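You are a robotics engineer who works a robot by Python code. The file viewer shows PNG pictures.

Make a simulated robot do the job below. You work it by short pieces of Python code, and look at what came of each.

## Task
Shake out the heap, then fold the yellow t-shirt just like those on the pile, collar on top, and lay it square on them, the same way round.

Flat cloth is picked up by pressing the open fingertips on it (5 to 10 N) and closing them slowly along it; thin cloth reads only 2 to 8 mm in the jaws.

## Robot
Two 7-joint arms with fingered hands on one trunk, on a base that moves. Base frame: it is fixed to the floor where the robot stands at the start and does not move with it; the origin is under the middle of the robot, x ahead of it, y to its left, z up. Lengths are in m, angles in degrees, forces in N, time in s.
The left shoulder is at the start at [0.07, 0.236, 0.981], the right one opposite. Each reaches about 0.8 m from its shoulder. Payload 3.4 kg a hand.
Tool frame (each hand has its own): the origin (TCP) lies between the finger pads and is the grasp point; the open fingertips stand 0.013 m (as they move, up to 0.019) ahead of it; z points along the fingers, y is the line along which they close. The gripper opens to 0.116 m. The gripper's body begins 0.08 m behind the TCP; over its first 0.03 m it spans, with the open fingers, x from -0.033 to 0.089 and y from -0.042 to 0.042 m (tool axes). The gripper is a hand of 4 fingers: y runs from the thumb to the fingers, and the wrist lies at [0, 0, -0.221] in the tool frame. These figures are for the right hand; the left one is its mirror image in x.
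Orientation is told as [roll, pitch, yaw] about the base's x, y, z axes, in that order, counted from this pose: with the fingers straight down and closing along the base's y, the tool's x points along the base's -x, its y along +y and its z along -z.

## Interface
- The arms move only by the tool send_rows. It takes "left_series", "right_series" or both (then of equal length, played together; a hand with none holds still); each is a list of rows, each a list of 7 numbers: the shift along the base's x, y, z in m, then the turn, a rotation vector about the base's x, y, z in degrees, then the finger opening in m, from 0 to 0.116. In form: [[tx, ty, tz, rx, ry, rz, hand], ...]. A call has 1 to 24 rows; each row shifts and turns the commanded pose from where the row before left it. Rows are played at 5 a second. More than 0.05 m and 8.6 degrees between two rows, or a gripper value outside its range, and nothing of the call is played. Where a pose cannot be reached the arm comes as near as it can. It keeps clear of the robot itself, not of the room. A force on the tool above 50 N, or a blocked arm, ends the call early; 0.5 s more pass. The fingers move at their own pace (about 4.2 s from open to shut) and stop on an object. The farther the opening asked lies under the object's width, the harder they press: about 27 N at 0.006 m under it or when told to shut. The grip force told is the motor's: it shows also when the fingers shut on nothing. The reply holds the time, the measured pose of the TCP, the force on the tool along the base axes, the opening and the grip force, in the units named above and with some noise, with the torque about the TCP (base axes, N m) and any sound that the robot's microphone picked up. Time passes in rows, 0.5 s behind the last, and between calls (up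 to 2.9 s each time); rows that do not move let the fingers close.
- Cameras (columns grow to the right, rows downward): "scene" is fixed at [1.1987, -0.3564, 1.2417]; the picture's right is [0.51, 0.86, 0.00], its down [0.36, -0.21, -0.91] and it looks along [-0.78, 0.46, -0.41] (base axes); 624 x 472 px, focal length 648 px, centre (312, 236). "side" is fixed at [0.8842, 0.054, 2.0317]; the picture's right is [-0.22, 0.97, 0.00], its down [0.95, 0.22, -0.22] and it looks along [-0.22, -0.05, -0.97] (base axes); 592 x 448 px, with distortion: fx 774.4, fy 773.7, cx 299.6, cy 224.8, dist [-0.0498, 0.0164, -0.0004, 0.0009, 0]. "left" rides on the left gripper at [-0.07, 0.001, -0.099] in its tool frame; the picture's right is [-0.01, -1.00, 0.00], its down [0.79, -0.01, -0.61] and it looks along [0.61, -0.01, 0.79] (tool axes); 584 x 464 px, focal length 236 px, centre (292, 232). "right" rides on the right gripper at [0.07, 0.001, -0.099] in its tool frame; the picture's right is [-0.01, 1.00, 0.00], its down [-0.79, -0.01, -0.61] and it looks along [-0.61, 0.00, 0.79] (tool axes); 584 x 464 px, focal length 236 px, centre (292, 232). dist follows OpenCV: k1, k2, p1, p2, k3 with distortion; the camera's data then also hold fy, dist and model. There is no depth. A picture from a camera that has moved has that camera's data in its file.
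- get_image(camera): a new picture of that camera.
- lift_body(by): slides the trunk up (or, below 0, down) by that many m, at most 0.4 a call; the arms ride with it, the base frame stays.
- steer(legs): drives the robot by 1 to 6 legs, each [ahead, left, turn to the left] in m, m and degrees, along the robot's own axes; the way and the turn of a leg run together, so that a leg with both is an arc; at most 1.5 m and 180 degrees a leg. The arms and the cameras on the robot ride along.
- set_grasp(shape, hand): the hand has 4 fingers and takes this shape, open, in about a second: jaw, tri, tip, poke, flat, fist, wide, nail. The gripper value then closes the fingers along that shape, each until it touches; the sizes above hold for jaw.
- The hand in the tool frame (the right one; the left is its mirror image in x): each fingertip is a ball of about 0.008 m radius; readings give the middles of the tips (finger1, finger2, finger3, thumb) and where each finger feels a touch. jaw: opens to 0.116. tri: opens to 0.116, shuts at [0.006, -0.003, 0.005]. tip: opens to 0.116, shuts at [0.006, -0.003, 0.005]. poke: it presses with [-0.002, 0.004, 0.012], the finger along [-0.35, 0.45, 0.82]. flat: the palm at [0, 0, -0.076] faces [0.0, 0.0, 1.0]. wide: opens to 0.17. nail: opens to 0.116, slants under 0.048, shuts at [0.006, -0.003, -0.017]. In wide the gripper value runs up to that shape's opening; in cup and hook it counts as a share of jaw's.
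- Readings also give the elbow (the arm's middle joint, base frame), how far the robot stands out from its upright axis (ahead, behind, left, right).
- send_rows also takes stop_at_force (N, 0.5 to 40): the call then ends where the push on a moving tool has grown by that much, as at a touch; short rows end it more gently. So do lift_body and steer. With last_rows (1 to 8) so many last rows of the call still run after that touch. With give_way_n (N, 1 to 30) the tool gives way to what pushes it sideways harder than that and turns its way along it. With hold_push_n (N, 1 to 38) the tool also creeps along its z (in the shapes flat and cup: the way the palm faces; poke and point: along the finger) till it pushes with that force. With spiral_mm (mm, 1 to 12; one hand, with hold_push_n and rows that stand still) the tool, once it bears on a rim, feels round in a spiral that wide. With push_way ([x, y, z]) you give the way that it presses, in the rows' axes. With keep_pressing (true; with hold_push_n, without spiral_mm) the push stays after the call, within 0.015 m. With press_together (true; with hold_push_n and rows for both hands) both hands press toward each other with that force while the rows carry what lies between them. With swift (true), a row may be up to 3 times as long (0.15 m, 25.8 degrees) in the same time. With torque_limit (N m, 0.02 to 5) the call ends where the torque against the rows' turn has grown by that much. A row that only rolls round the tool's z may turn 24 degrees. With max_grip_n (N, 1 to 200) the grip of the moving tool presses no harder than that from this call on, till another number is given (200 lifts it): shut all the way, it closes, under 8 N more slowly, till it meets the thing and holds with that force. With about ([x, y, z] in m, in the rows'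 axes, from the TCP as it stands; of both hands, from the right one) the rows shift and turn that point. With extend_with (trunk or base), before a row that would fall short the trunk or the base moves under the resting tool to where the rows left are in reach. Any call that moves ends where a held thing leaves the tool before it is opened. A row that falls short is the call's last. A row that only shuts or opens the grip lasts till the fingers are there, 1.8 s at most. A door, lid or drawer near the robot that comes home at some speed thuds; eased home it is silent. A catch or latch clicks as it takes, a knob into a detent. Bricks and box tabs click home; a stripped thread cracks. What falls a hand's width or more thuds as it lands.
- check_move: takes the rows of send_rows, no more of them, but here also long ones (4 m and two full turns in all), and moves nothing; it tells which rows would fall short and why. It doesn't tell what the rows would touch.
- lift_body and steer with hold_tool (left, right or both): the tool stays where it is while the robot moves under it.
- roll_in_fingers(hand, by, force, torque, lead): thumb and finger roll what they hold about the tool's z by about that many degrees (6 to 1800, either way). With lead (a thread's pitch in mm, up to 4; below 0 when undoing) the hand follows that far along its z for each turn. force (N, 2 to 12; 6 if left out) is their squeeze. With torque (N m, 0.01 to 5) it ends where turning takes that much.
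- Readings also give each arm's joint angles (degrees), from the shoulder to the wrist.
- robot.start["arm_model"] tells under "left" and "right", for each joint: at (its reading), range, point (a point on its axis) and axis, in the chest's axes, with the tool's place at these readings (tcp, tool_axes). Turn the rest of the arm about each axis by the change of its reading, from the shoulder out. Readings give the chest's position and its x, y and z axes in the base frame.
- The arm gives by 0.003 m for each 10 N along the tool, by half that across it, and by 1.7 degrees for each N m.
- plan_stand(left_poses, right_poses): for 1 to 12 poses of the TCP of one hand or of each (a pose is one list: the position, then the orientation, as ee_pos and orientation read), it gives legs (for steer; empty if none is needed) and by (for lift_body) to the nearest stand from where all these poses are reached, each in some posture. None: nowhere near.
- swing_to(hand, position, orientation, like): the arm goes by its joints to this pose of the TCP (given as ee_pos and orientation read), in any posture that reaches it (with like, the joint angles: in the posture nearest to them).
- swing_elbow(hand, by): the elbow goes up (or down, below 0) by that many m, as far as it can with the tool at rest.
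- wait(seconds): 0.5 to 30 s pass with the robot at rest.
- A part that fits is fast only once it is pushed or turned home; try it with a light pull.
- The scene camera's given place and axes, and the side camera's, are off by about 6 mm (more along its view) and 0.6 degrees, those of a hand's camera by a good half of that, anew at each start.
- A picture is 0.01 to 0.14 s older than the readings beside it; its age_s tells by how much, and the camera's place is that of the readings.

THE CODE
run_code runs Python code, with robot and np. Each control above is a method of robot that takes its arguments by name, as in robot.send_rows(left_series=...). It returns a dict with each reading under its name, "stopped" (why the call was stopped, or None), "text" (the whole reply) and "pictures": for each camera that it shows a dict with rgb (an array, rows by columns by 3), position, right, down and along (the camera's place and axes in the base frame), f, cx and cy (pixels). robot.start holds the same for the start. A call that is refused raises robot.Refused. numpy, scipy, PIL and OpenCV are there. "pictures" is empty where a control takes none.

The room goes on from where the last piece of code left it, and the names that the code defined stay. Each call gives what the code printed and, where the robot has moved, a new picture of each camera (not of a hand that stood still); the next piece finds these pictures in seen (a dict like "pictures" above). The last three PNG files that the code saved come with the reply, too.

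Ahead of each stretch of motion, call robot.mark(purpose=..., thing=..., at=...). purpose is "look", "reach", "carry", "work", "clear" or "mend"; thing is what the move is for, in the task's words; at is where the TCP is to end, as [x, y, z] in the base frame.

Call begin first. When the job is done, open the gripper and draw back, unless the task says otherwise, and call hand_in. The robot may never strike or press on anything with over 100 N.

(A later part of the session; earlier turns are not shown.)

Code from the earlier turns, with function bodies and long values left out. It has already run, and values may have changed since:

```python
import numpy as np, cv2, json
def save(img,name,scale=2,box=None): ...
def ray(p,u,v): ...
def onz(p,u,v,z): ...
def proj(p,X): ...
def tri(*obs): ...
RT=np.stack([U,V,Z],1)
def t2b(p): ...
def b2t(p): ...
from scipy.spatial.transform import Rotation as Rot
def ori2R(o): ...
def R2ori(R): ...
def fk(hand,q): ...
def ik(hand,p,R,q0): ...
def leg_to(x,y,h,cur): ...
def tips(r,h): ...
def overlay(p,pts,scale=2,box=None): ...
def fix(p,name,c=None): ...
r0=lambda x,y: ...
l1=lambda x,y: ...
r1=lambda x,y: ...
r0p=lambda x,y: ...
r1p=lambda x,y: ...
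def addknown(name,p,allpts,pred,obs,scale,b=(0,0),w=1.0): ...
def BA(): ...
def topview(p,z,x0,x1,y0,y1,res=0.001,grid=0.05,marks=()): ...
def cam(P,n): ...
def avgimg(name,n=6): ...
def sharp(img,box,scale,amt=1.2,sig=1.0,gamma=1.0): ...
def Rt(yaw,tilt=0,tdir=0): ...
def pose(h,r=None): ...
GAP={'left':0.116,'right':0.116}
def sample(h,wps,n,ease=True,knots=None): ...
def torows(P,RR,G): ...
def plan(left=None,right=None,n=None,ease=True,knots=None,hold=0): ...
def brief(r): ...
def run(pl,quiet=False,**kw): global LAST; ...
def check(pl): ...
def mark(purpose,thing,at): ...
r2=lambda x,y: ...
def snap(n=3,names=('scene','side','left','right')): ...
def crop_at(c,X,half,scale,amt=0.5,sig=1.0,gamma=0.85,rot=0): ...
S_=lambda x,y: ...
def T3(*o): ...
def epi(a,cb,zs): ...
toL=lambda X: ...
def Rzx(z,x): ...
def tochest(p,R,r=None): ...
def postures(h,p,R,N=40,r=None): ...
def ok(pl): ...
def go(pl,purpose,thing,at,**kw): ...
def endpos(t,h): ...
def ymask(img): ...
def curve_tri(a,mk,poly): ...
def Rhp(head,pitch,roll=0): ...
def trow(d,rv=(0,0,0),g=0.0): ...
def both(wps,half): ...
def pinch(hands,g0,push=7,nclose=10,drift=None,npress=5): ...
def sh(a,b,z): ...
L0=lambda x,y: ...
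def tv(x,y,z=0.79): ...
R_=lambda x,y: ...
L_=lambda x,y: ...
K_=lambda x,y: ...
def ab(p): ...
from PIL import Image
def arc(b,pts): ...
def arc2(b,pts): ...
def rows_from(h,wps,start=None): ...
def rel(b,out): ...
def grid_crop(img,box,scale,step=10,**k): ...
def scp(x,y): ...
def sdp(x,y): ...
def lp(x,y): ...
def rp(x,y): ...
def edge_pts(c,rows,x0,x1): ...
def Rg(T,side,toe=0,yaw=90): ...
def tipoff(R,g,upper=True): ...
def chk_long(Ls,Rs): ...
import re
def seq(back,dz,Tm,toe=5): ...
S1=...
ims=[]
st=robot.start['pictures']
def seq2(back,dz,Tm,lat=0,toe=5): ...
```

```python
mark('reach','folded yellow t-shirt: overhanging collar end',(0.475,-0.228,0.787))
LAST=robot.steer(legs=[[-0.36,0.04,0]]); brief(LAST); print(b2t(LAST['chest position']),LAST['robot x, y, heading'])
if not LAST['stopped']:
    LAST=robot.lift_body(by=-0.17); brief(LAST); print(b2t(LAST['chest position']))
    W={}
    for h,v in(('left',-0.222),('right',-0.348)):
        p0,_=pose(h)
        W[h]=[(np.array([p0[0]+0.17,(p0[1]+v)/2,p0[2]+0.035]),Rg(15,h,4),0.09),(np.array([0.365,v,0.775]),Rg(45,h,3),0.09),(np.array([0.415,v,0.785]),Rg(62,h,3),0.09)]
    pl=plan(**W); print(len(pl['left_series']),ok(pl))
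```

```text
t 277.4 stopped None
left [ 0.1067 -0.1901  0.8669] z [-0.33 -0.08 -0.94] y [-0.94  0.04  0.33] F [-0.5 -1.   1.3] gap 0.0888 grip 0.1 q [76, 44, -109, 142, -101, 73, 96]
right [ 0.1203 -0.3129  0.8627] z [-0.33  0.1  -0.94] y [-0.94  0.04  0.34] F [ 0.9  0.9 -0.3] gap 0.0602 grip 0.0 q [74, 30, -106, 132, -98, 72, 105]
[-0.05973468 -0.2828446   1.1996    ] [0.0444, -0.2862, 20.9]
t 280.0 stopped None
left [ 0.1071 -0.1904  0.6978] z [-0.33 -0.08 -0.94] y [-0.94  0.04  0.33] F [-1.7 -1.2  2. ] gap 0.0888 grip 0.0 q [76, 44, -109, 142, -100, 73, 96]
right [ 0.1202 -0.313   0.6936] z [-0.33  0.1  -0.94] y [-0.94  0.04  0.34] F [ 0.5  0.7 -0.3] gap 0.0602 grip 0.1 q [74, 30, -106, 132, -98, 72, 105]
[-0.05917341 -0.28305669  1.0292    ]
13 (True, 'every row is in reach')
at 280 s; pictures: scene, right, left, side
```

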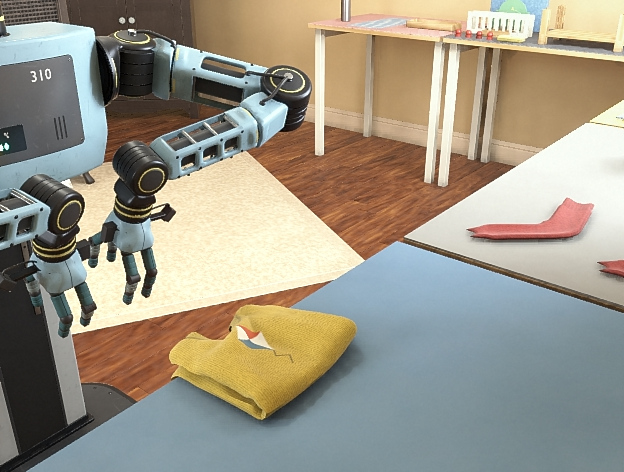

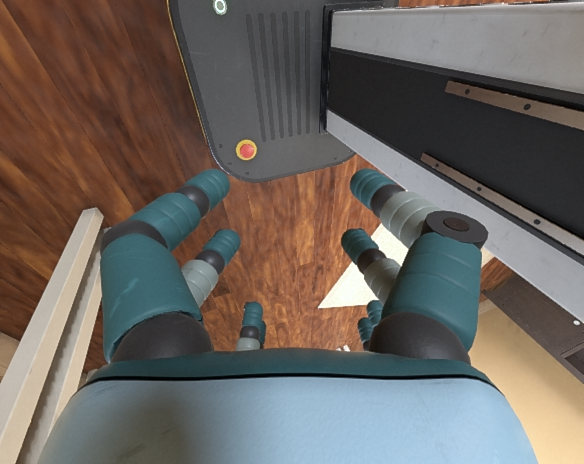

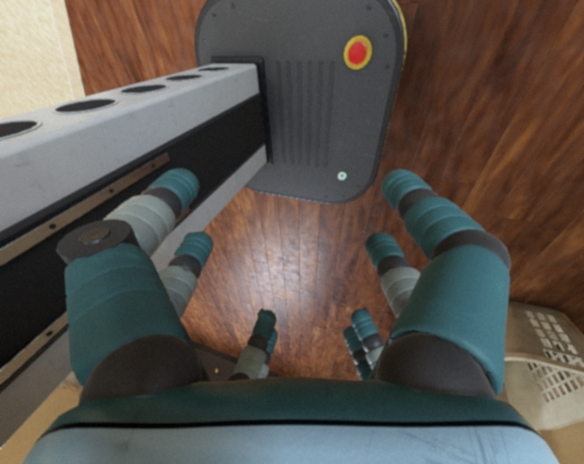

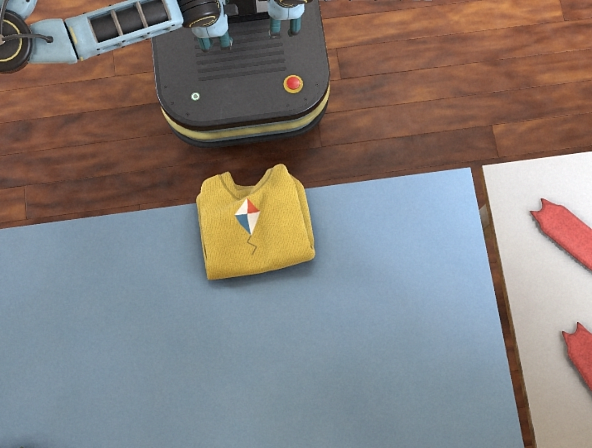

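```python
S2=snap(4,names=('scene','side'))
for h,v in(('left',-0.222),('right',-0.348)):
    W[h][1]=(np.array([0.355,v,0.772]),Rg(45,h,3),0.09)
    W[h][2]=(np.array([0.405,v,0.787]),Rg(62,h,3),0.09)
pl=plan(**W)
r=go(pl,'reach','folded yellow t-shirt: overhanging collar end',(0.475,-0.222,0.787))
if r:
    for h in('left','right'): print(h,(tips(LAST,h)@RT).round(4).tolist(),b2t(LAST[h+'_elbow']).round(3))
    S1=snap(5)
    Image.fromarray(topview(S2['side'],0.795,0.39,0.69,-0.44,-0.14,res=0.0004,grid=0.05)).save('a.png')
    Image.fromarray(np.hstack([sharp(S1['left']['rgb'],(0,0,584,464),1.4),sharp(S1['right']['rgb'],(0,0,584,464),1.4)])).save('c.png')
```

```text
t 283.2 stopped None
left [ 0.4045 -0.2222  0.7859] z [ 0.88 -0.05 -0.47] y [-0.47  0.   -0.88] F [-2.3  0.7 -4.6] gap 0.0906 grip 0.1 q [102, 22, -130, 131, -164, 88, 129]
right [ 0.4053 -0.3485  0.7857] z [ 0.88  0.05 -0.47] y [-0.47  0.   -0.88] F [-2.3  2.1  2.6] gap 0.0908 grip 0.0 q [103, 22, -131, 132, -164, 87, 130]
  | left joints allow a turn about the tool's z of: [330.0, -40.0]
  | right joints allow a turn about the tool's z of: [40.0, -330.0]
left [[0.385, -0.2032, 0.7377], [0.3823, -0.2417, 0.7377], [0.4321, -0.2416, 0.8297], [0.4351, -0.204, 0.8299]] [0.27  0.033 1.065]
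right [[0.3859, -0.3672, 0.7363], [0.3835, -0.3296, 0.7365], [0.4338, -0.3294, 0.8299], [0.4356, -0.3675, 0.83]] [ 0.268 -0.6    1.07 ]
at 283 s; pictures: scene, right, left, side, a.png, c.png
```

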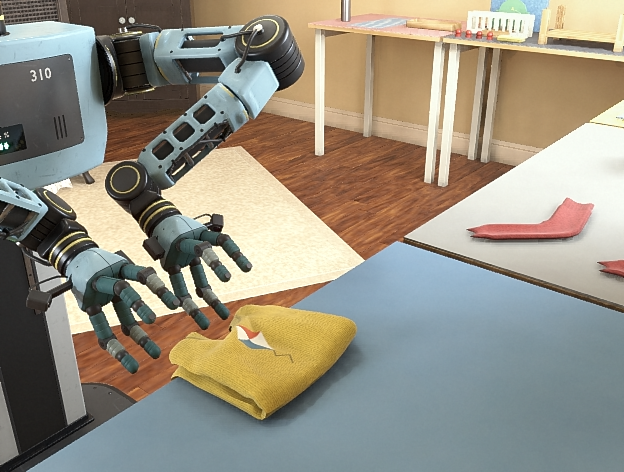

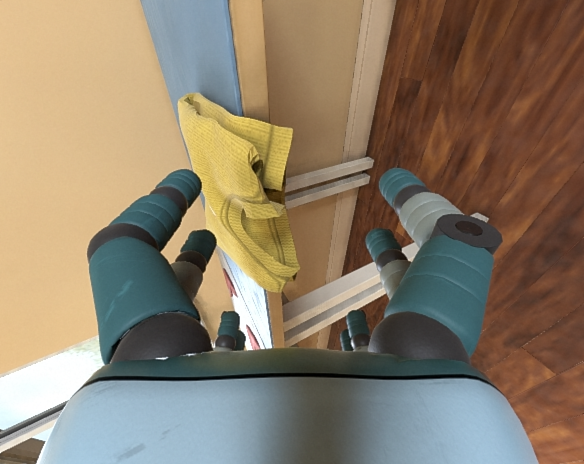

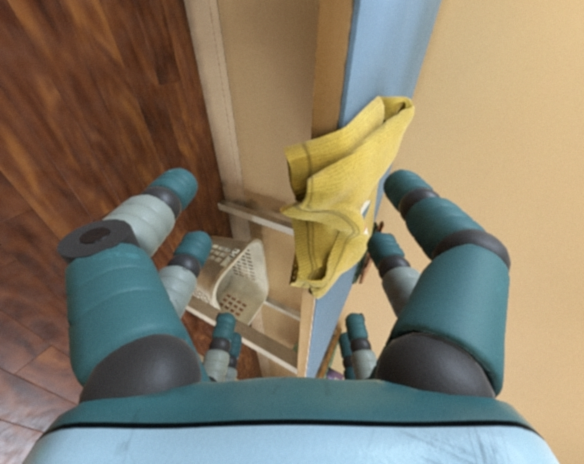

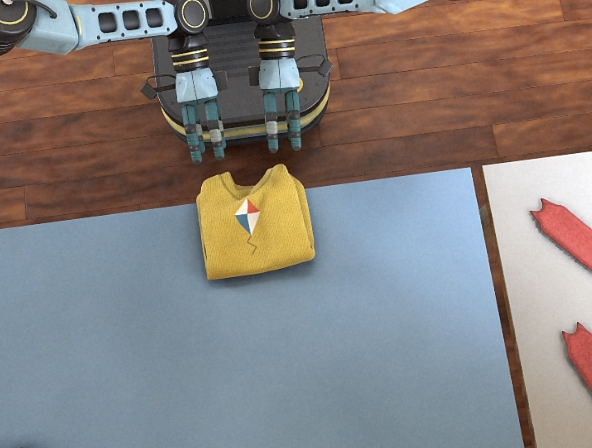

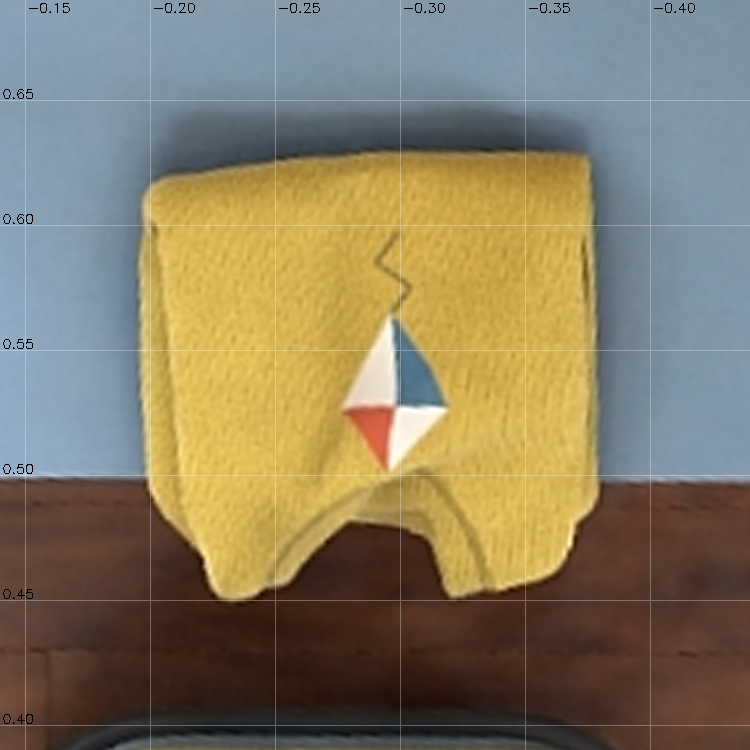

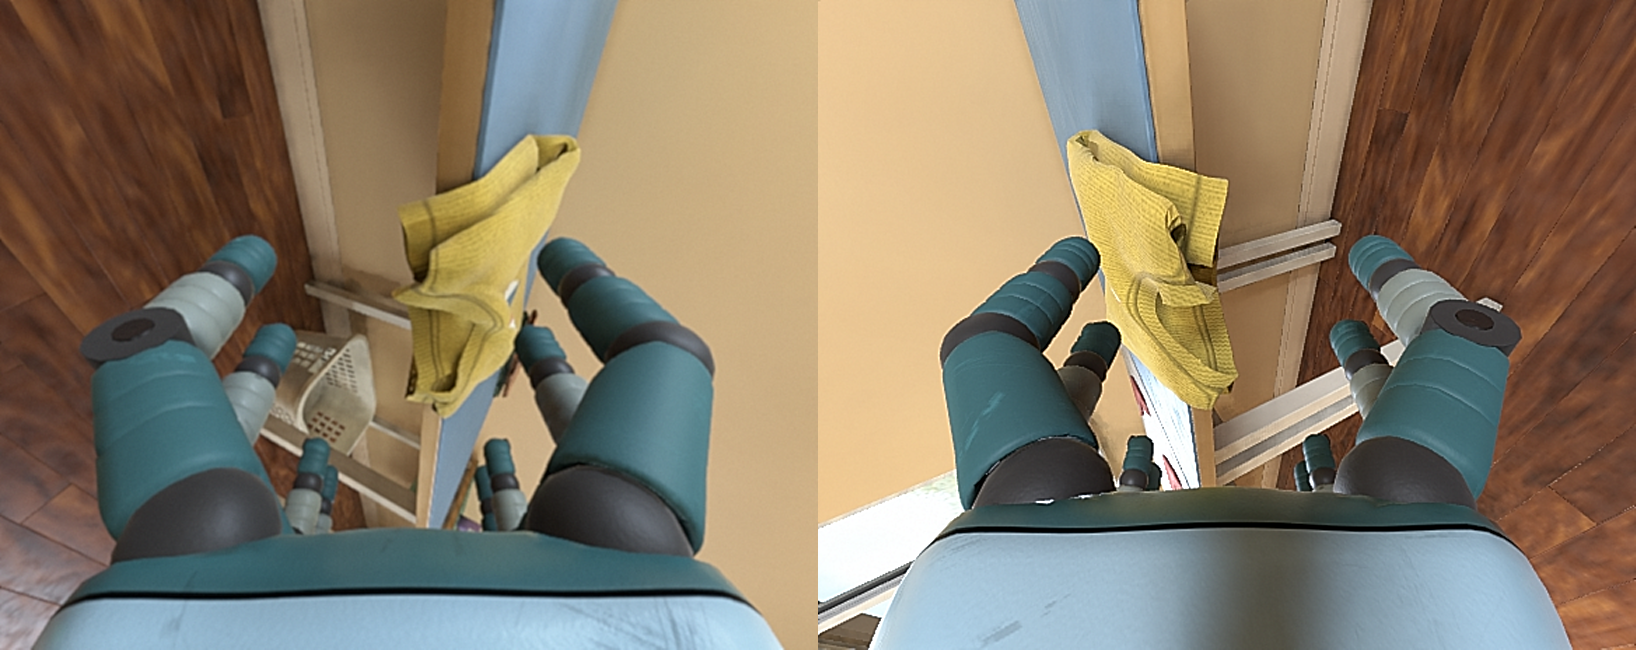

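```python
S1=snap(10)
l_,r_=S1['left'],S1['right']
Image.fromarray(np.rot90(grid_crop(l_['rgb'],(260,85,430,315),5.5,amt=1.5),1)).save('a.png')
Image.fromarray(grid_crop(l_['rgb'],(260,85,430,315),5,amt=1.5)).save('a.png')
Image.fromarray(grid_crop(r_['rgb'],(160,85,330,315),5)).save('b.png')
```

```text
at 283 s; pictures: a.png, b.png
```

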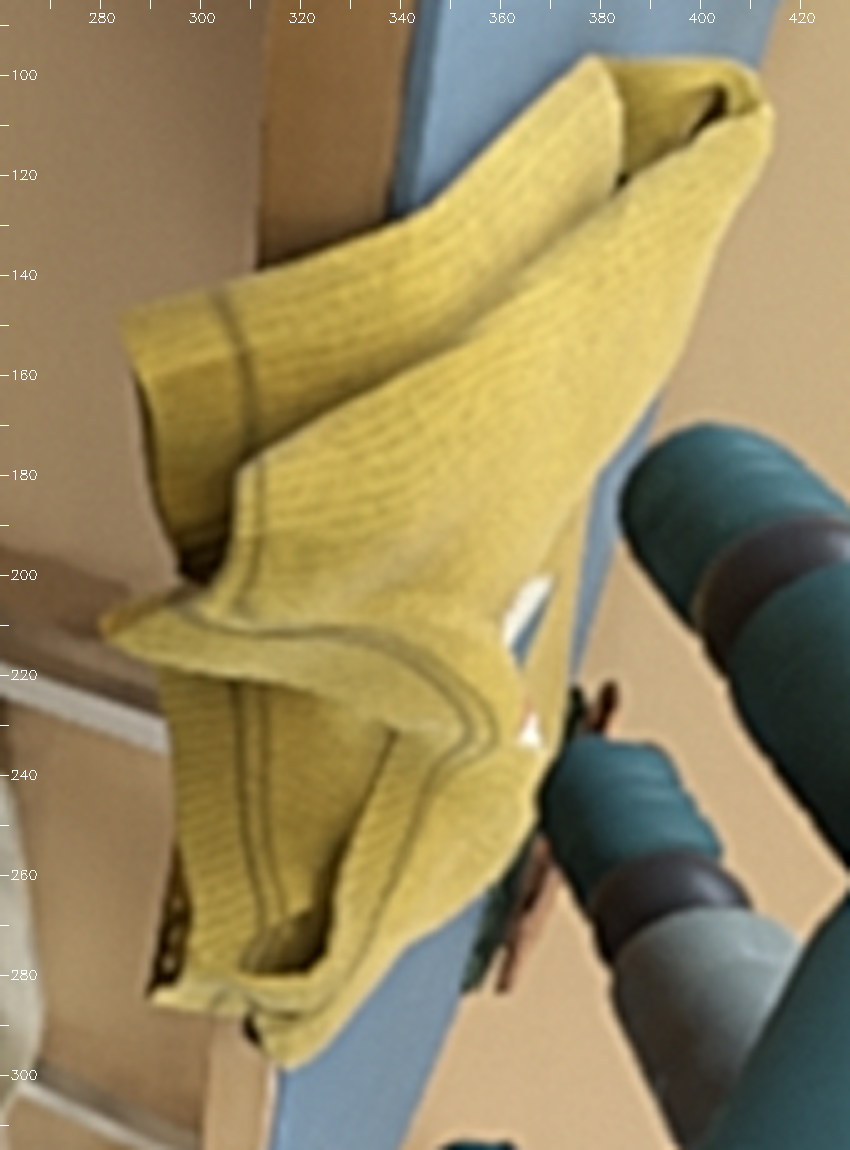

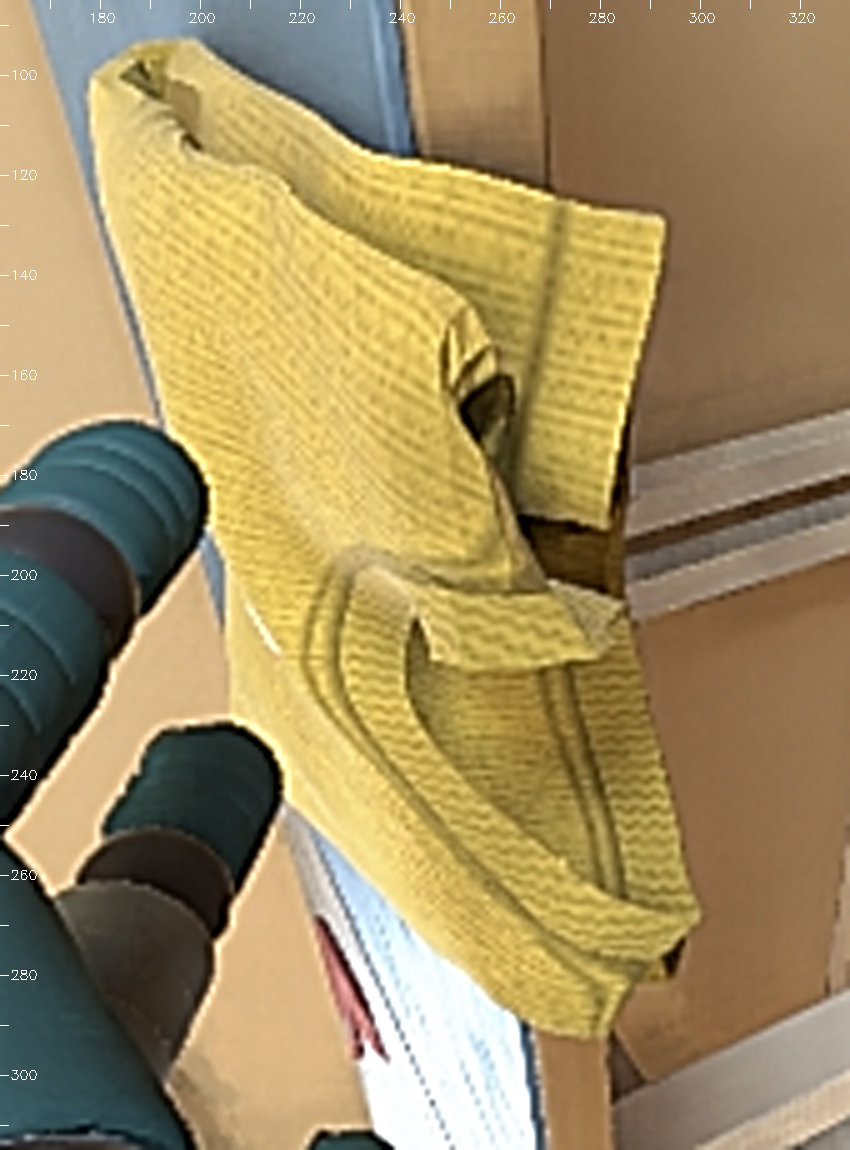

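```python
def lp(x,y): return (l_,260+x/5,85+y/5)
def rp(x,y): return (r_,160+x/5,85+y/5)
def onv(o,v):
    O,d=ray(*o); O=b2t(O); d=b2t(d); return (O+d*(v-O[1])/d[1]).round(4)
def onu(o,u):
    O,d=ray(*o); O=b2t(O); d=b2t(d); return (O+d*(u-O[0])/d[0]).round(4)
print('cams',b2t(l_['position']).round(3),b2t(r_['position']).round(3))
print('table top edge',onu(lp(425,20),0.4925),onu(rp(398,20),0.4925),'blue bottom',onu(lp(415,20),0.4925),'lower',onu(lp(265,60),0.4925),onu(rp(541,60),0.4925))
for u in (0.485,0.48,0.475,0.47,0.465): print(u,'hem R',onu(rp(665,215),u),'hem L',onu(lp(120,317),u),'flap R inner',onu(rp(608,527),u),'L2',onu(lp(185,570),u))
print('hemR?',T3(rp(665,215),lp(150,995)),'collarR?',T3(rp(625,603),lp(150,995)),T3(rp(625,603),lp(215,985)))
print('collarL',T3(rp(700,912),lp(100,628)),'hemL?',T3(rp(680,978),lp(120,317)))
print('sh L out',T3(rp(605,1035),lp(240,470)),'sh R out',T3(rp(455,295),lp(290,1065)))
print('flapR inner',T3(rp(608,527),lp(172,890)))
Image.fromarray(grid_crop(S1['scene']['rgb'],(150,290,270,420),7)).save('a.png')
Image.fromarray(grid_crop(S1['side']['rgb'],(185,150,325,230),7,gamma=0.8)).save('b.png')
```

```text
cams [ 0.32  -0.148  0.83 ] [ 0.315 -0.426  0.832]
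table top edge [ 0.4925 -0.1771  0.7773] [ 0.4925 -0.3962  0.7765] blue bottom [ 0.4925 -0.1772  0.7759] lower [ 0.4925 -0.1839  0.755 ] [ 0.4925 -0.3894  0.7561]
0.485 hem R [ 0.485  -0.3676  0.7399] hem L [ 0.485  -0.2215  0.7354] flap R inner [ 0.485  -0.3151  0.752 ] L2 [ 0.485  -0.2658  0.7485]
0.48 hem R [ 0.48   -0.3693  0.7426] hem L [ 0.48   -0.2193  0.7383] flap R inner [ 0.48   -0.3184  0.7544] L2 [ 0.48   -0.2623  0.7509]
0.475 hem R [ 0.475  -0.371   0.7453] hem L [ 0.475  -0.2171  0.7411] flap R inner [ 0.475  -0.3216  0.7567] L2 [ 0.475  -0.2587  0.7534]
0.47 hem R [ 0.47   -0.3727  0.748 ] hem L [ 0.47   -0.2149  0.744 ] flap R inner [ 0.47   -0.3248  0.7591] L2 [ 0.47   -0.2551  0.7559]
0.465 hem R [ 0.465  -0.3745  0.7507] hem L [ 0.465  -0.2126  0.7469] flap R inner [ 0.465  -0.3281  0.7614] L2 [ 0.465  -0.2516  0.7583]
hemR? (array([ 0.4692, -0.3732,  0.7494]), array([0.0008, 0.0008])) collarR? (array([ 0.4415, -0.3294,  0.7676]), array([0.0023, 0.0023])) (array([ 0.4458, -0.3281,  0.7723]), array([0.0038, 0.0038]))
collarL (array([ 0.4446, -0.2515,  0.7546]), array([0.0002, 0.0002])) hemL? (array([ 0.4603, -0.2105,  0.75  ]), array([0.0003, 0.0003]))
sh L out (array([ 0.4475, -0.2215,  0.7748]), array([0.0003, 0.0003])) sh R out (array([ 0.4645, -0.3695,  0.7848]), array([0.0023, 0.0023]))
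flapR inner (array([ 0.465 , -0.3276,  0.7594]), array([0.0018, 0.0018]))
at 283 s; pictures: a.png, b.png
```

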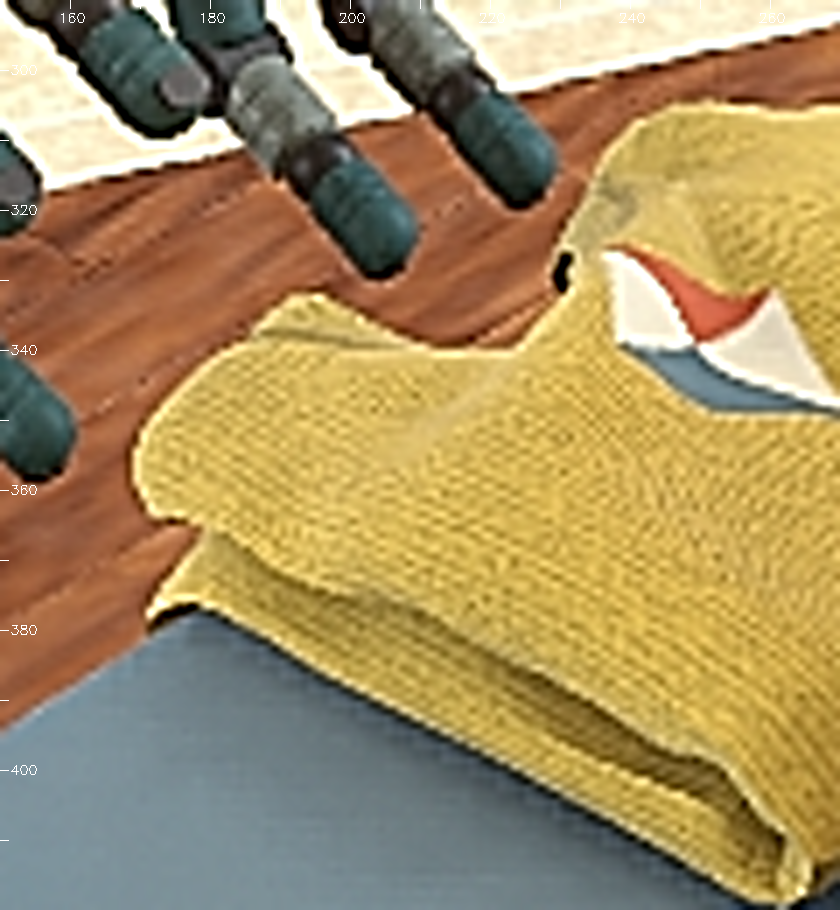

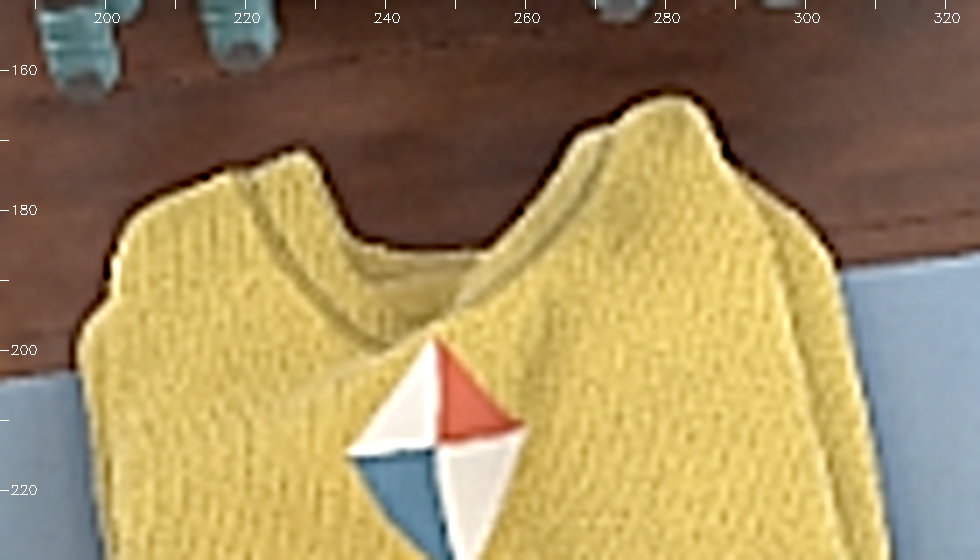

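```python
VT={'left':-0.236,'right':-0.346}
def bylow(h,u,z,g,T=60,toe=5,v=None):
    R=Rg(T,h,toe); return (np.array([u,VT[h] if v is None else v,z])-tipoff(R,g,upper=False),R,g)
W={h:[bylow(h,0.44,0.727,0.10),bylow(h,0.485,0.725,0.10),bylow(h,0.493,0.729,0.10),bylow(h,0.486,0.742,0.092),bylow(h,0.4805,0.754,0.082),bylow(h,0.480,0.775,0.066)] for h in VT}
pl=plan(**W,n=16,knots=[0.2,0.42,0.53,0.66,0.79,1.0])
print(ok(pl))
# preview tips
P,RR,G=sample('left',W['left'],16,True,[0.2,0.42,0.53,0.66,0.79,1.0])
for p,R,g_ in zip(P,RR.as_matrix(),G): print((p+tipoff(R,g_,False))[[0,2]].round(4),(p+tipoff(R,g_,True))[[0,2]].round(4),round(g_,3))
Wc={h:W[h]+[bylow(h,0.483,0.783,0.0),(np.array([0.51,VT[h],0.87]),Rg(52,h,5),0),(np.array([0.56,VT[h],0.97]),Rg(40,h,5),0)] for h in VT}
print(chk_long(Wc['left'],Wc['right']))
```

```text
(True, 'every row is in reach')
[0.3839 0.7368] [0.4339 0.8303] 0.09
[0.3954 0.7347] [0.4468 0.8294] 0.092
[0.4092 0.7322] [0.4624 0.8285] 0.094
[0.4244 0.7295] [0.4797 0.8277] 0.097
[0.4396 0.7271] [0.4975 0.8275] 0.1
[0.4565 0.7261] [0.5145 0.8266] 0.1
[0.4731 0.7253] [0.5311 0.8258] 0.1
[0.485 0.725] [0.543  0.8255] 0.1
[0.4921 0.7275] [0.5501 0.828 ] 0.1
[0.4916 0.7336] [0.548  0.8314] 0.097
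[0.4861 0.7418] [0.5401 0.8355] 0.092
[0.4824 0.7487] [0.5336 0.8374] 0.086
[0.4803 0.7551] [0.5289 0.8392] 0.081
[0.4796 0.7612] [0.5258 0.8412] 0.076
[0.4793 0.7666] [0.5234 0.843 ] 0.072
[0.4795 0.7712] [0.5219 0.8446] 0.069
[0.48  0.775] [0.521 0.846] 0.066
every row is in reach
at 283 s; pictures: scene, side
```

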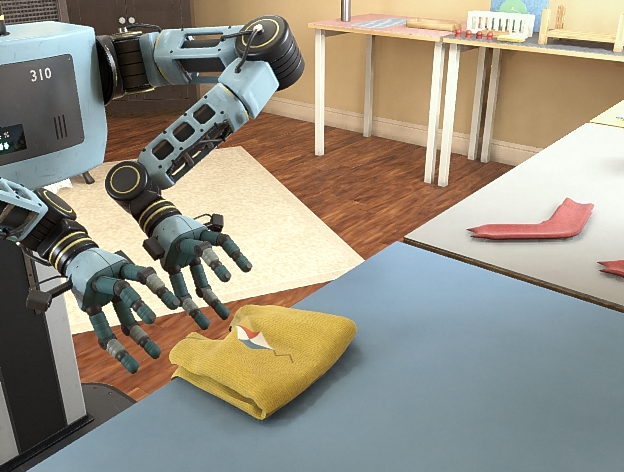

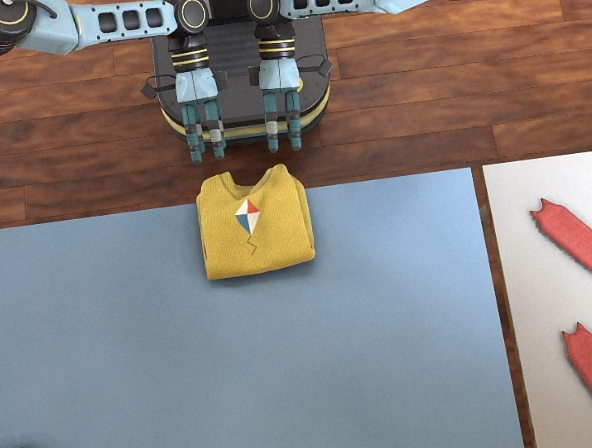

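```python
W={h:[bylow(h,0.44,0.727,0.106),bylow(h,0.485,0.725,0.106),bylow(h,0.493,0.729,0.104),bylow(h,0.486,0.742,0.094),bylow(h,0.4805,0.754,0.083),bylow(h,0.480,0.775,0.064)] for h in VT}
pl=plan(**W,n=17,knots=[0.2,0.42,0.53,0.66,0.79,1.0])
r=go(pl,'reach','folded yellow t-shirt: lower fingers under the overhanging end',(0.49,-0.236,0.79))
if r:
    for h in('left','right'): print(h,(tips(LAST,h)@RT).round(4).tolist())
    S1=snap(5)
    Image.fromarray(sharp(S1['scene']['rgb'],(110,250,390,452),3.8)).save('b.png')
    Image.fromarray(np.hstack([sharp(S1['left']['rgb'],(130,60,450,400),2.4),sharp(S1['right']['rgb'],(130,60,450,400),2.4)])).save('c.png')
```

```text
t 287.2 stopped None
left [ 0.4963 -0.2353  0.8114] z [ 0.86 -0.08 -0.5 ] y [-0.5  -0.   -0.87] F [-1.5  0.2 -4.8] gap 0.062 grip 0.0 q [106, 23, -126, 116, -156, 69, 119]
right [ 0.4957 -0.3464  0.8117] z [ 0.86  0.08 -0.5 ] y [-0.5   0.   -0.87] F [-1.9  1.6  2.1] gap 0.0638 grip 0.0 q [108, 25, -128, 118, -158, 67, 120]
  | left joints allow a turn about the tool's z of: [310.0, -70.0]
  | right joints allow a turn about the tool's z of: [70.0, -310.0]
left [[0.4826, -0.2179, 0.7741], [0.48, -0.2546, 0.7763], [0.518, -0.2548, 0.8432], [0.5217, -0.2175, 0.8415]]
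right [[0.4814, -0.365, 0.7742], [0.4786, -0.3273, 0.7753], [0.5188, -0.3261, 0.8444], [0.5204, -0.365, 0.8428]]
at 287 s; pictures: scene, right, left, side, b.png, c.png
```

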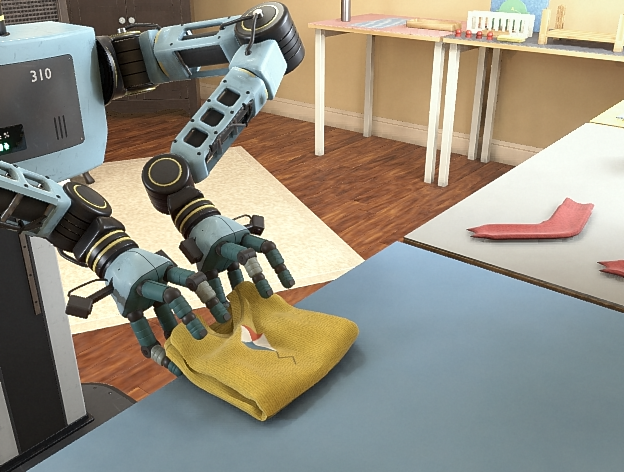

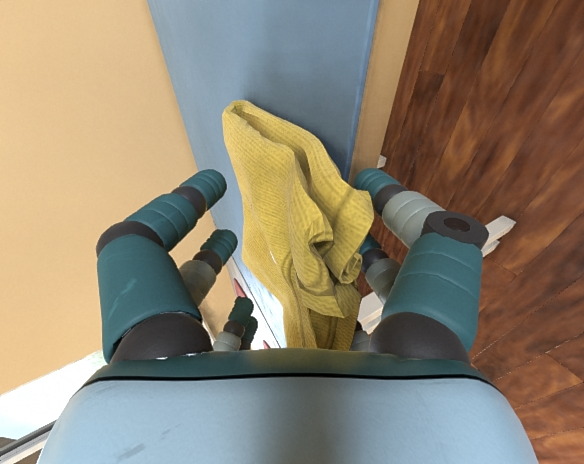

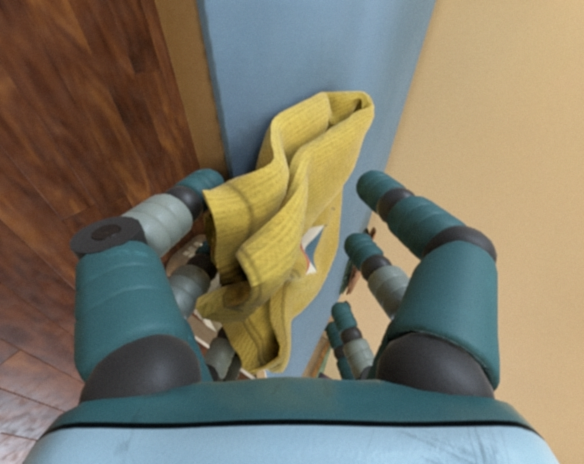

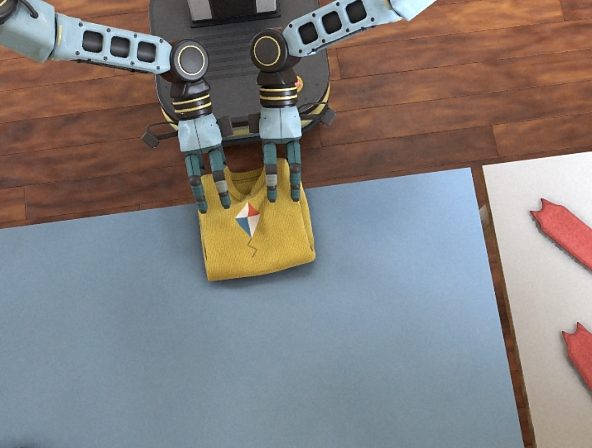

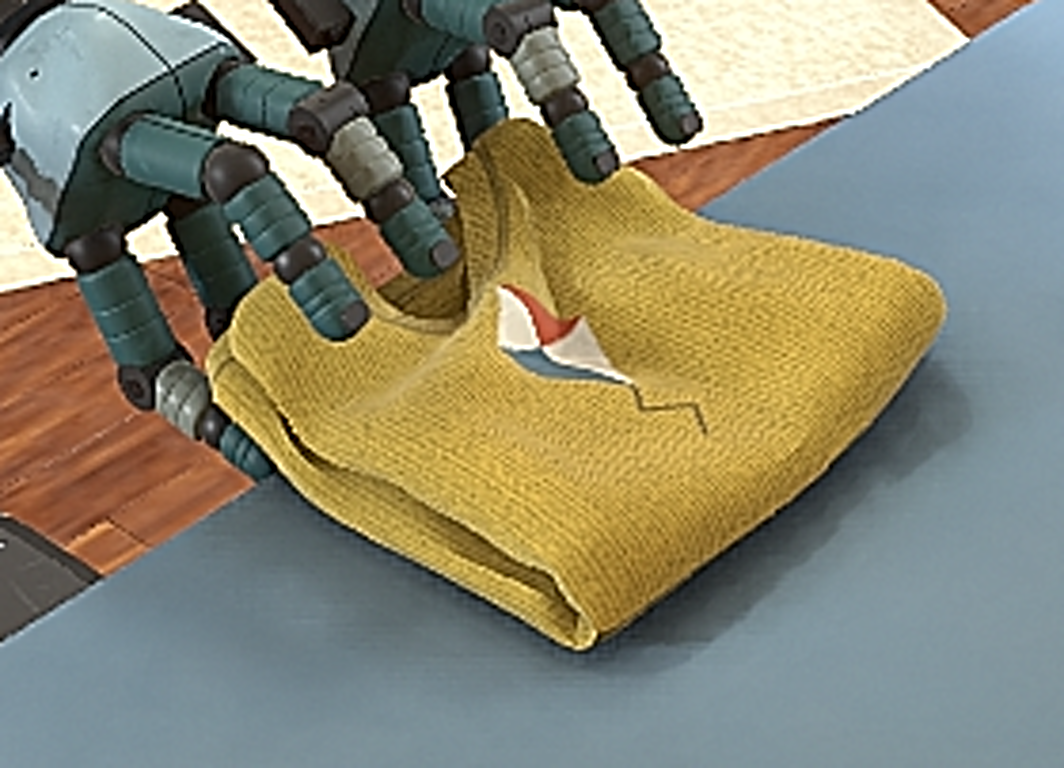

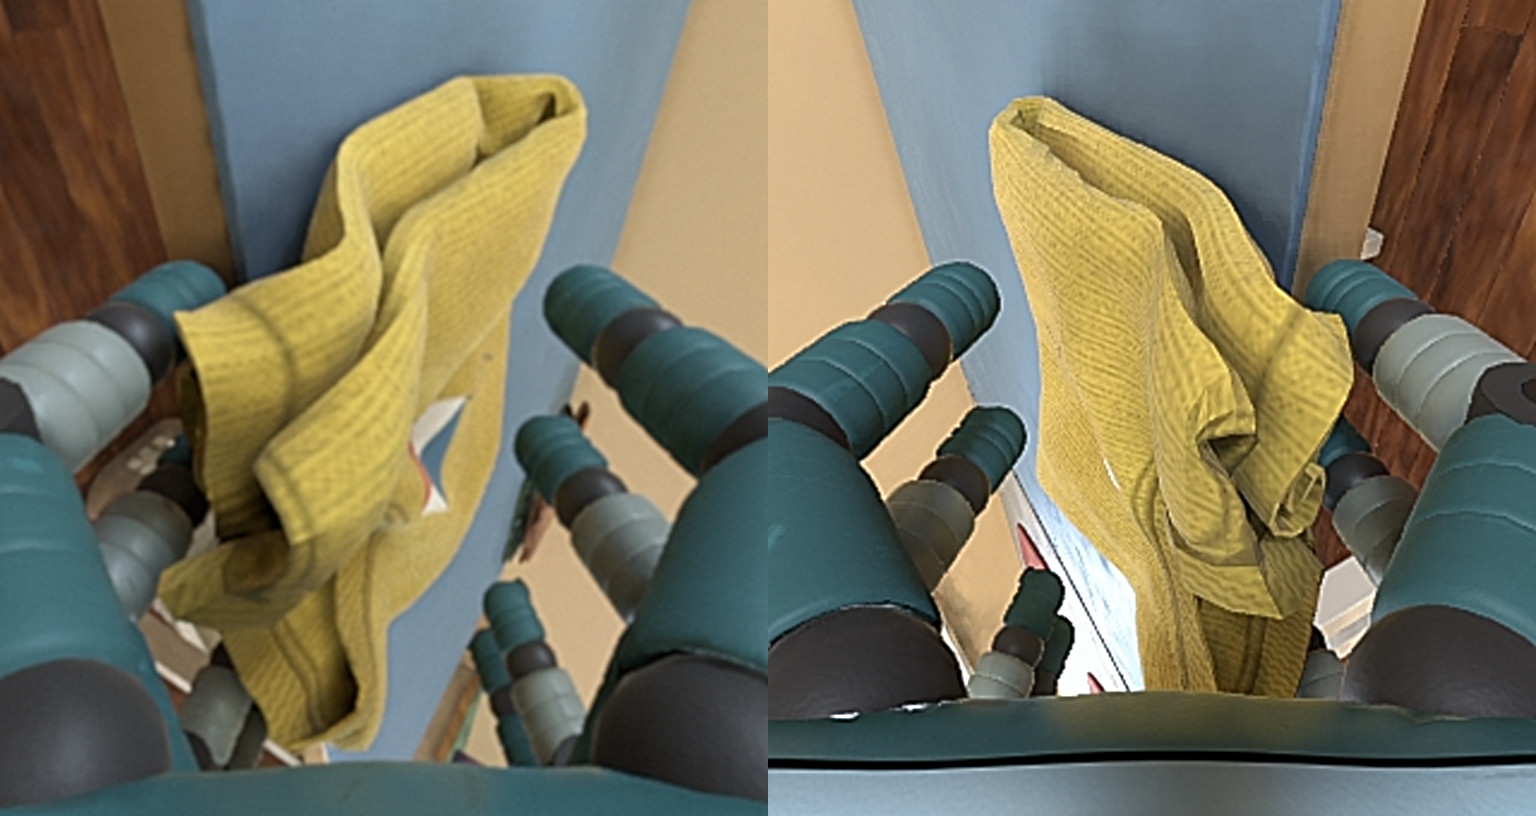

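```python
GAP['left']=GAP['right']=0.063
gs=np.linspace(0.063,0.0,13)[1:]
us=np.interp(np.arange(12),[0,4,11],[0.4802,0.481,0.486]); zs=np.interp(np.arange(12),[0,4,11],[0.777,0.786,0.792])
W={h:[bylow(h,u,z,max(g_,0.006))[:2]+(g_,) for u,z,g_ in zip(us,zs,gs)] for h in VT}
for h in W: W[h]+= [W[h][-1]]*3
full={h+'_series':rows_from(h,W[h]) for h in W}
r=go(full,'reach','folded yellow t-shirt: grip the collar end',W['left'][-1][0])
if r:
    for h in('left','right'): print(h,(tips(LAST,h)@RT).round(4).tolist(),LAST[h+'_fingertips'])
    S1=snap(5)
    Image.fromarray(sharp(S1['scene']['rgb'],(110,250,390,452),3.8)).save('b.png')
    Image.fromarray(np.hstack([sharp(S1['left']['rgb'],(130,60,450,400),2.4),sharp(S1['right']['rgb'],(130,60,450,400),2.4)])).save('c.png')
```

```text
t 290.5 stopped None
left [ 0.4867 -0.2359  0.8048] z [ 0.86 -0.08 -0.5 ] y [-0.5  -0.   -0.87] F [-1.7  0.3 -3.8] gap 0.0144 grip 15.8 q [106, 23, -126, 117, -157, 70, 121]
right [ 0.4874 -0.3461  0.8043] z [ 0.86  0.09 -0.5 ] y [-0.5  -0.   -0.87] F [-1.3  1.6  2.6] gap 0.0146 grip 15.7 q [108, 25, -129, 119, -159, 68, 122]
  | left joints allow a turn about the tool's z of: [320.0, -70.0]
  | right joints allow a turn about the tool's z of: [60.0, -310.0]
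left [[0.4864, -0.2169, 0.7961], [0.483, -0.2554, 0.7955], [0.493, -0.2547, 0.8118], [0.4952, -0.2173, 0.8137]] [[-0.0193, 0.0077, 0.0024], [0.0193, 0.01, 0.003], [0.0186, -0.0091, 0.0035], [-0.0187, -0.012, 0.0013]]
right [[0.4878, -0.3644, 0.7963], [0.4837, -0.3268, 0.7946], [0.4943, -0.3276, 0.8113], [0.4972, -0.3644, 0.8121]] [[0.0186, 0.0068, 0.0026], [-0.0191, 0.0102, 0.0034], [-0.0182, -0.0096, 0.0041], [0.0186, -0.0116, 0.0029]]
at 291 s; pictures: scene, right, left, side, b.png, c.png
```

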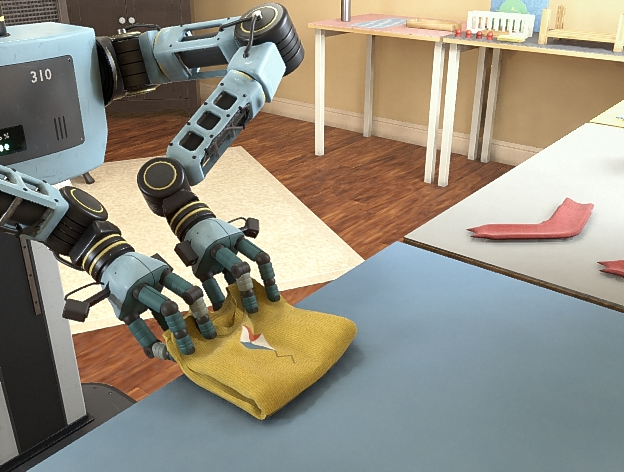

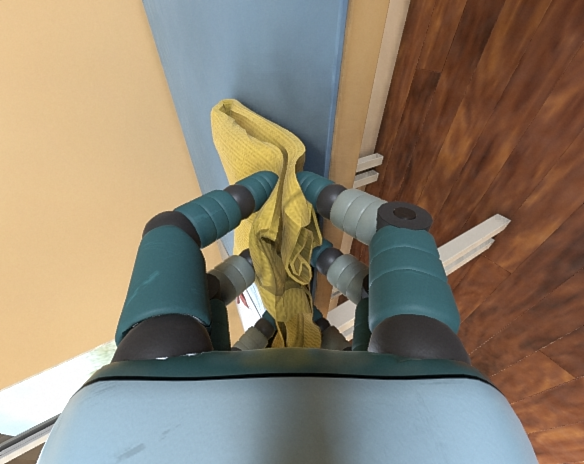

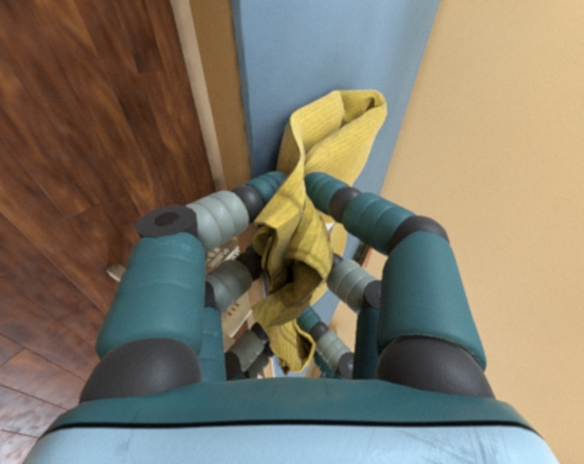

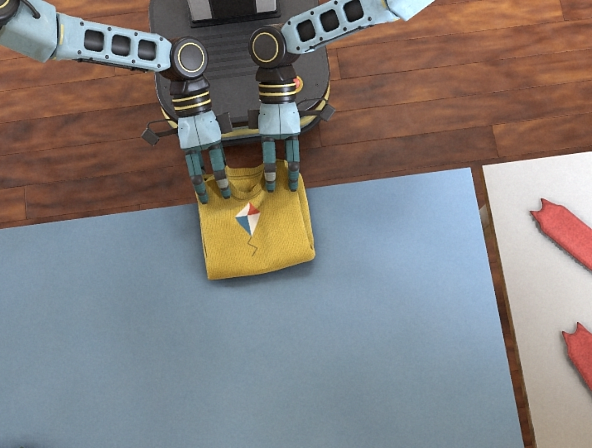

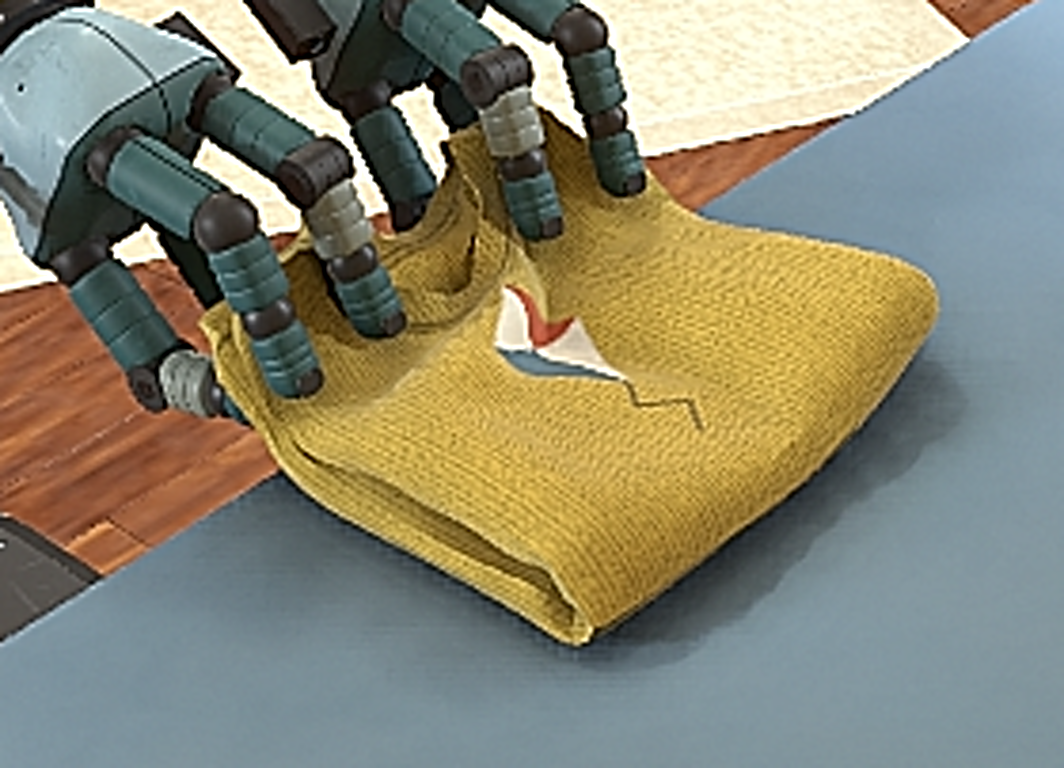

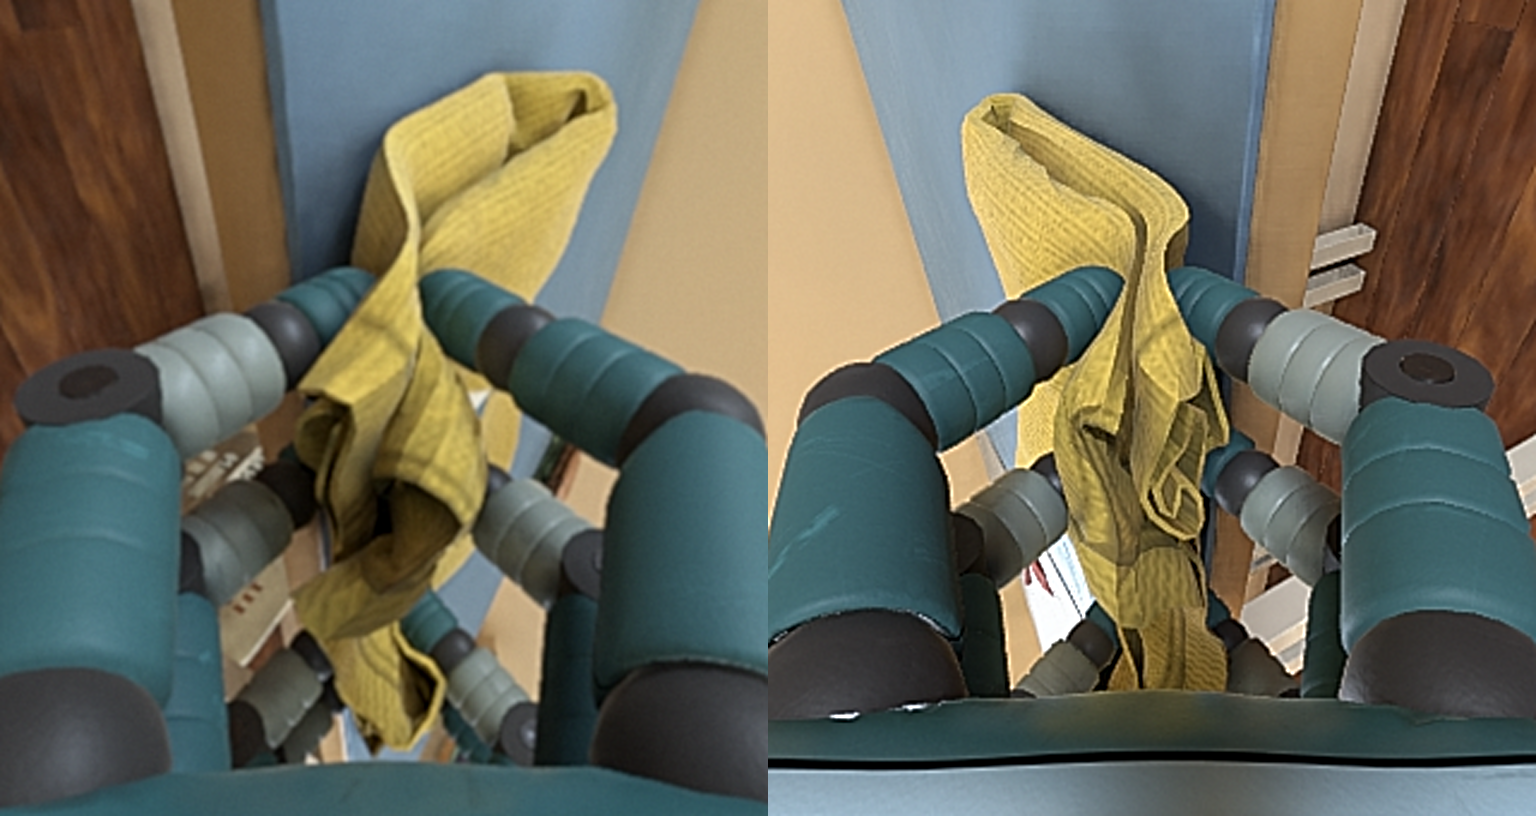

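```python
GAP['left']=GAP['right']=0.0
C=b2t(LAST['chest position']); HD=LAST['robot x, y, heading'][2]-20.7
print(C,HD)
def emu(p,R,st):
    su,sv,sh_,sz=st; Q=Rot.from_euler('z',HD-sh_,degrees=True).as_matrix()
    return C+Q@(np.array(p)-np.array([su,sv,sz])),Q@R
def short(t):
    m=re.search(r'(left|right) hand would fall short: row ([\d, ]+) \(row \d+: ([^;(]*).*?short by ([\d.]+) m and ([\d.]+)',t)
    return ('OK' if 'every row' in t else t[:80]) if not m else '%s r%s %s %s'%(m.group(1)[0],m.group(2).replace(' ',''),m.group(3)[:12],m.group(5))
LAY=[(1.02,1.0,40),(1.015,0.96,40),(0.97,0.915,45),(0.93,0.87,50),(0.905,0.84,52),(0.895,0.85,52),(0.85,0.86,48),(0.83,0.93,35)]
for st in [(u,v,hd,z) for u in(0.34,0.38,0.42) for v,hd in((-0.60,0),(-0.58,-12)) for z in (1.03,1.10)]:
    Wq={}
    for h,dv in(('left',0.055),('right',-0.055)):
        w=[(np.array([0.50,VT[h],0.87]),Rg(53,h,5),0),(np.array([0.54,VT[h],1.0]),Rg(42,h,5),0)]
        for u,z,T in LAY: w.append(emu((u,-0.736+dv,z),Rg(T,h,5),st)+(0,))
        Wq[h]=w
    print(st,short(chk_long(Wq['left'],Wq['right'])))
# right front leg from the earlier left-camera picture
for px in ((215,318),(250,337),(285,358),(295,352)):
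    print(px,[onu((l_,)+px,u).tolist() for u in (0.52,0.55)])
```

```text
[-0.05823797 -0.28341016  1.0289    ] 0.10000000000000142
(0.34, -0.6, 0, 1.03) OK
(0.34, -0.6, 0, 1.1) OK
(0.34, -0.58, -12, 1.03) OK
(0.34, -0.58, -12, 1.1) OK
(0.38, -0.6, 0, 1.03) OK
(0.38, -0.6, 0, 1.1) OK
(0.38, -0.58, -12, 1.03) OK
(0.38, -0.58, -12, 1.1) OK
(0.42, -0.6, 0, 1.03) r r9,10 joint 4 at i 3.0
(0.42, -0.6, 0, 1.1) r r7,8,9,10 joint 5 at i 1.0
(0.42, -0.58, -12, 1.03) OK
(0.42, -0.58, -12, 1.1) OK
(215, 318) [[0.52, -0.7454, 0.4927], [0.55, -0.835, 0.4421]]
(250, 337) [[0.52, -0.7386, 0.6097], [0.55, -0.8272, 0.5767]]
(285, 358) [[0.52, -0.7443, 0.7111], [0.55, -0.8338, 0.6933]]
(295, 352) [[0.52, -0.6813, 0.7368], [0.55, -0.7613, 0.7228]]
at 291 s; pictures: scene, side
```

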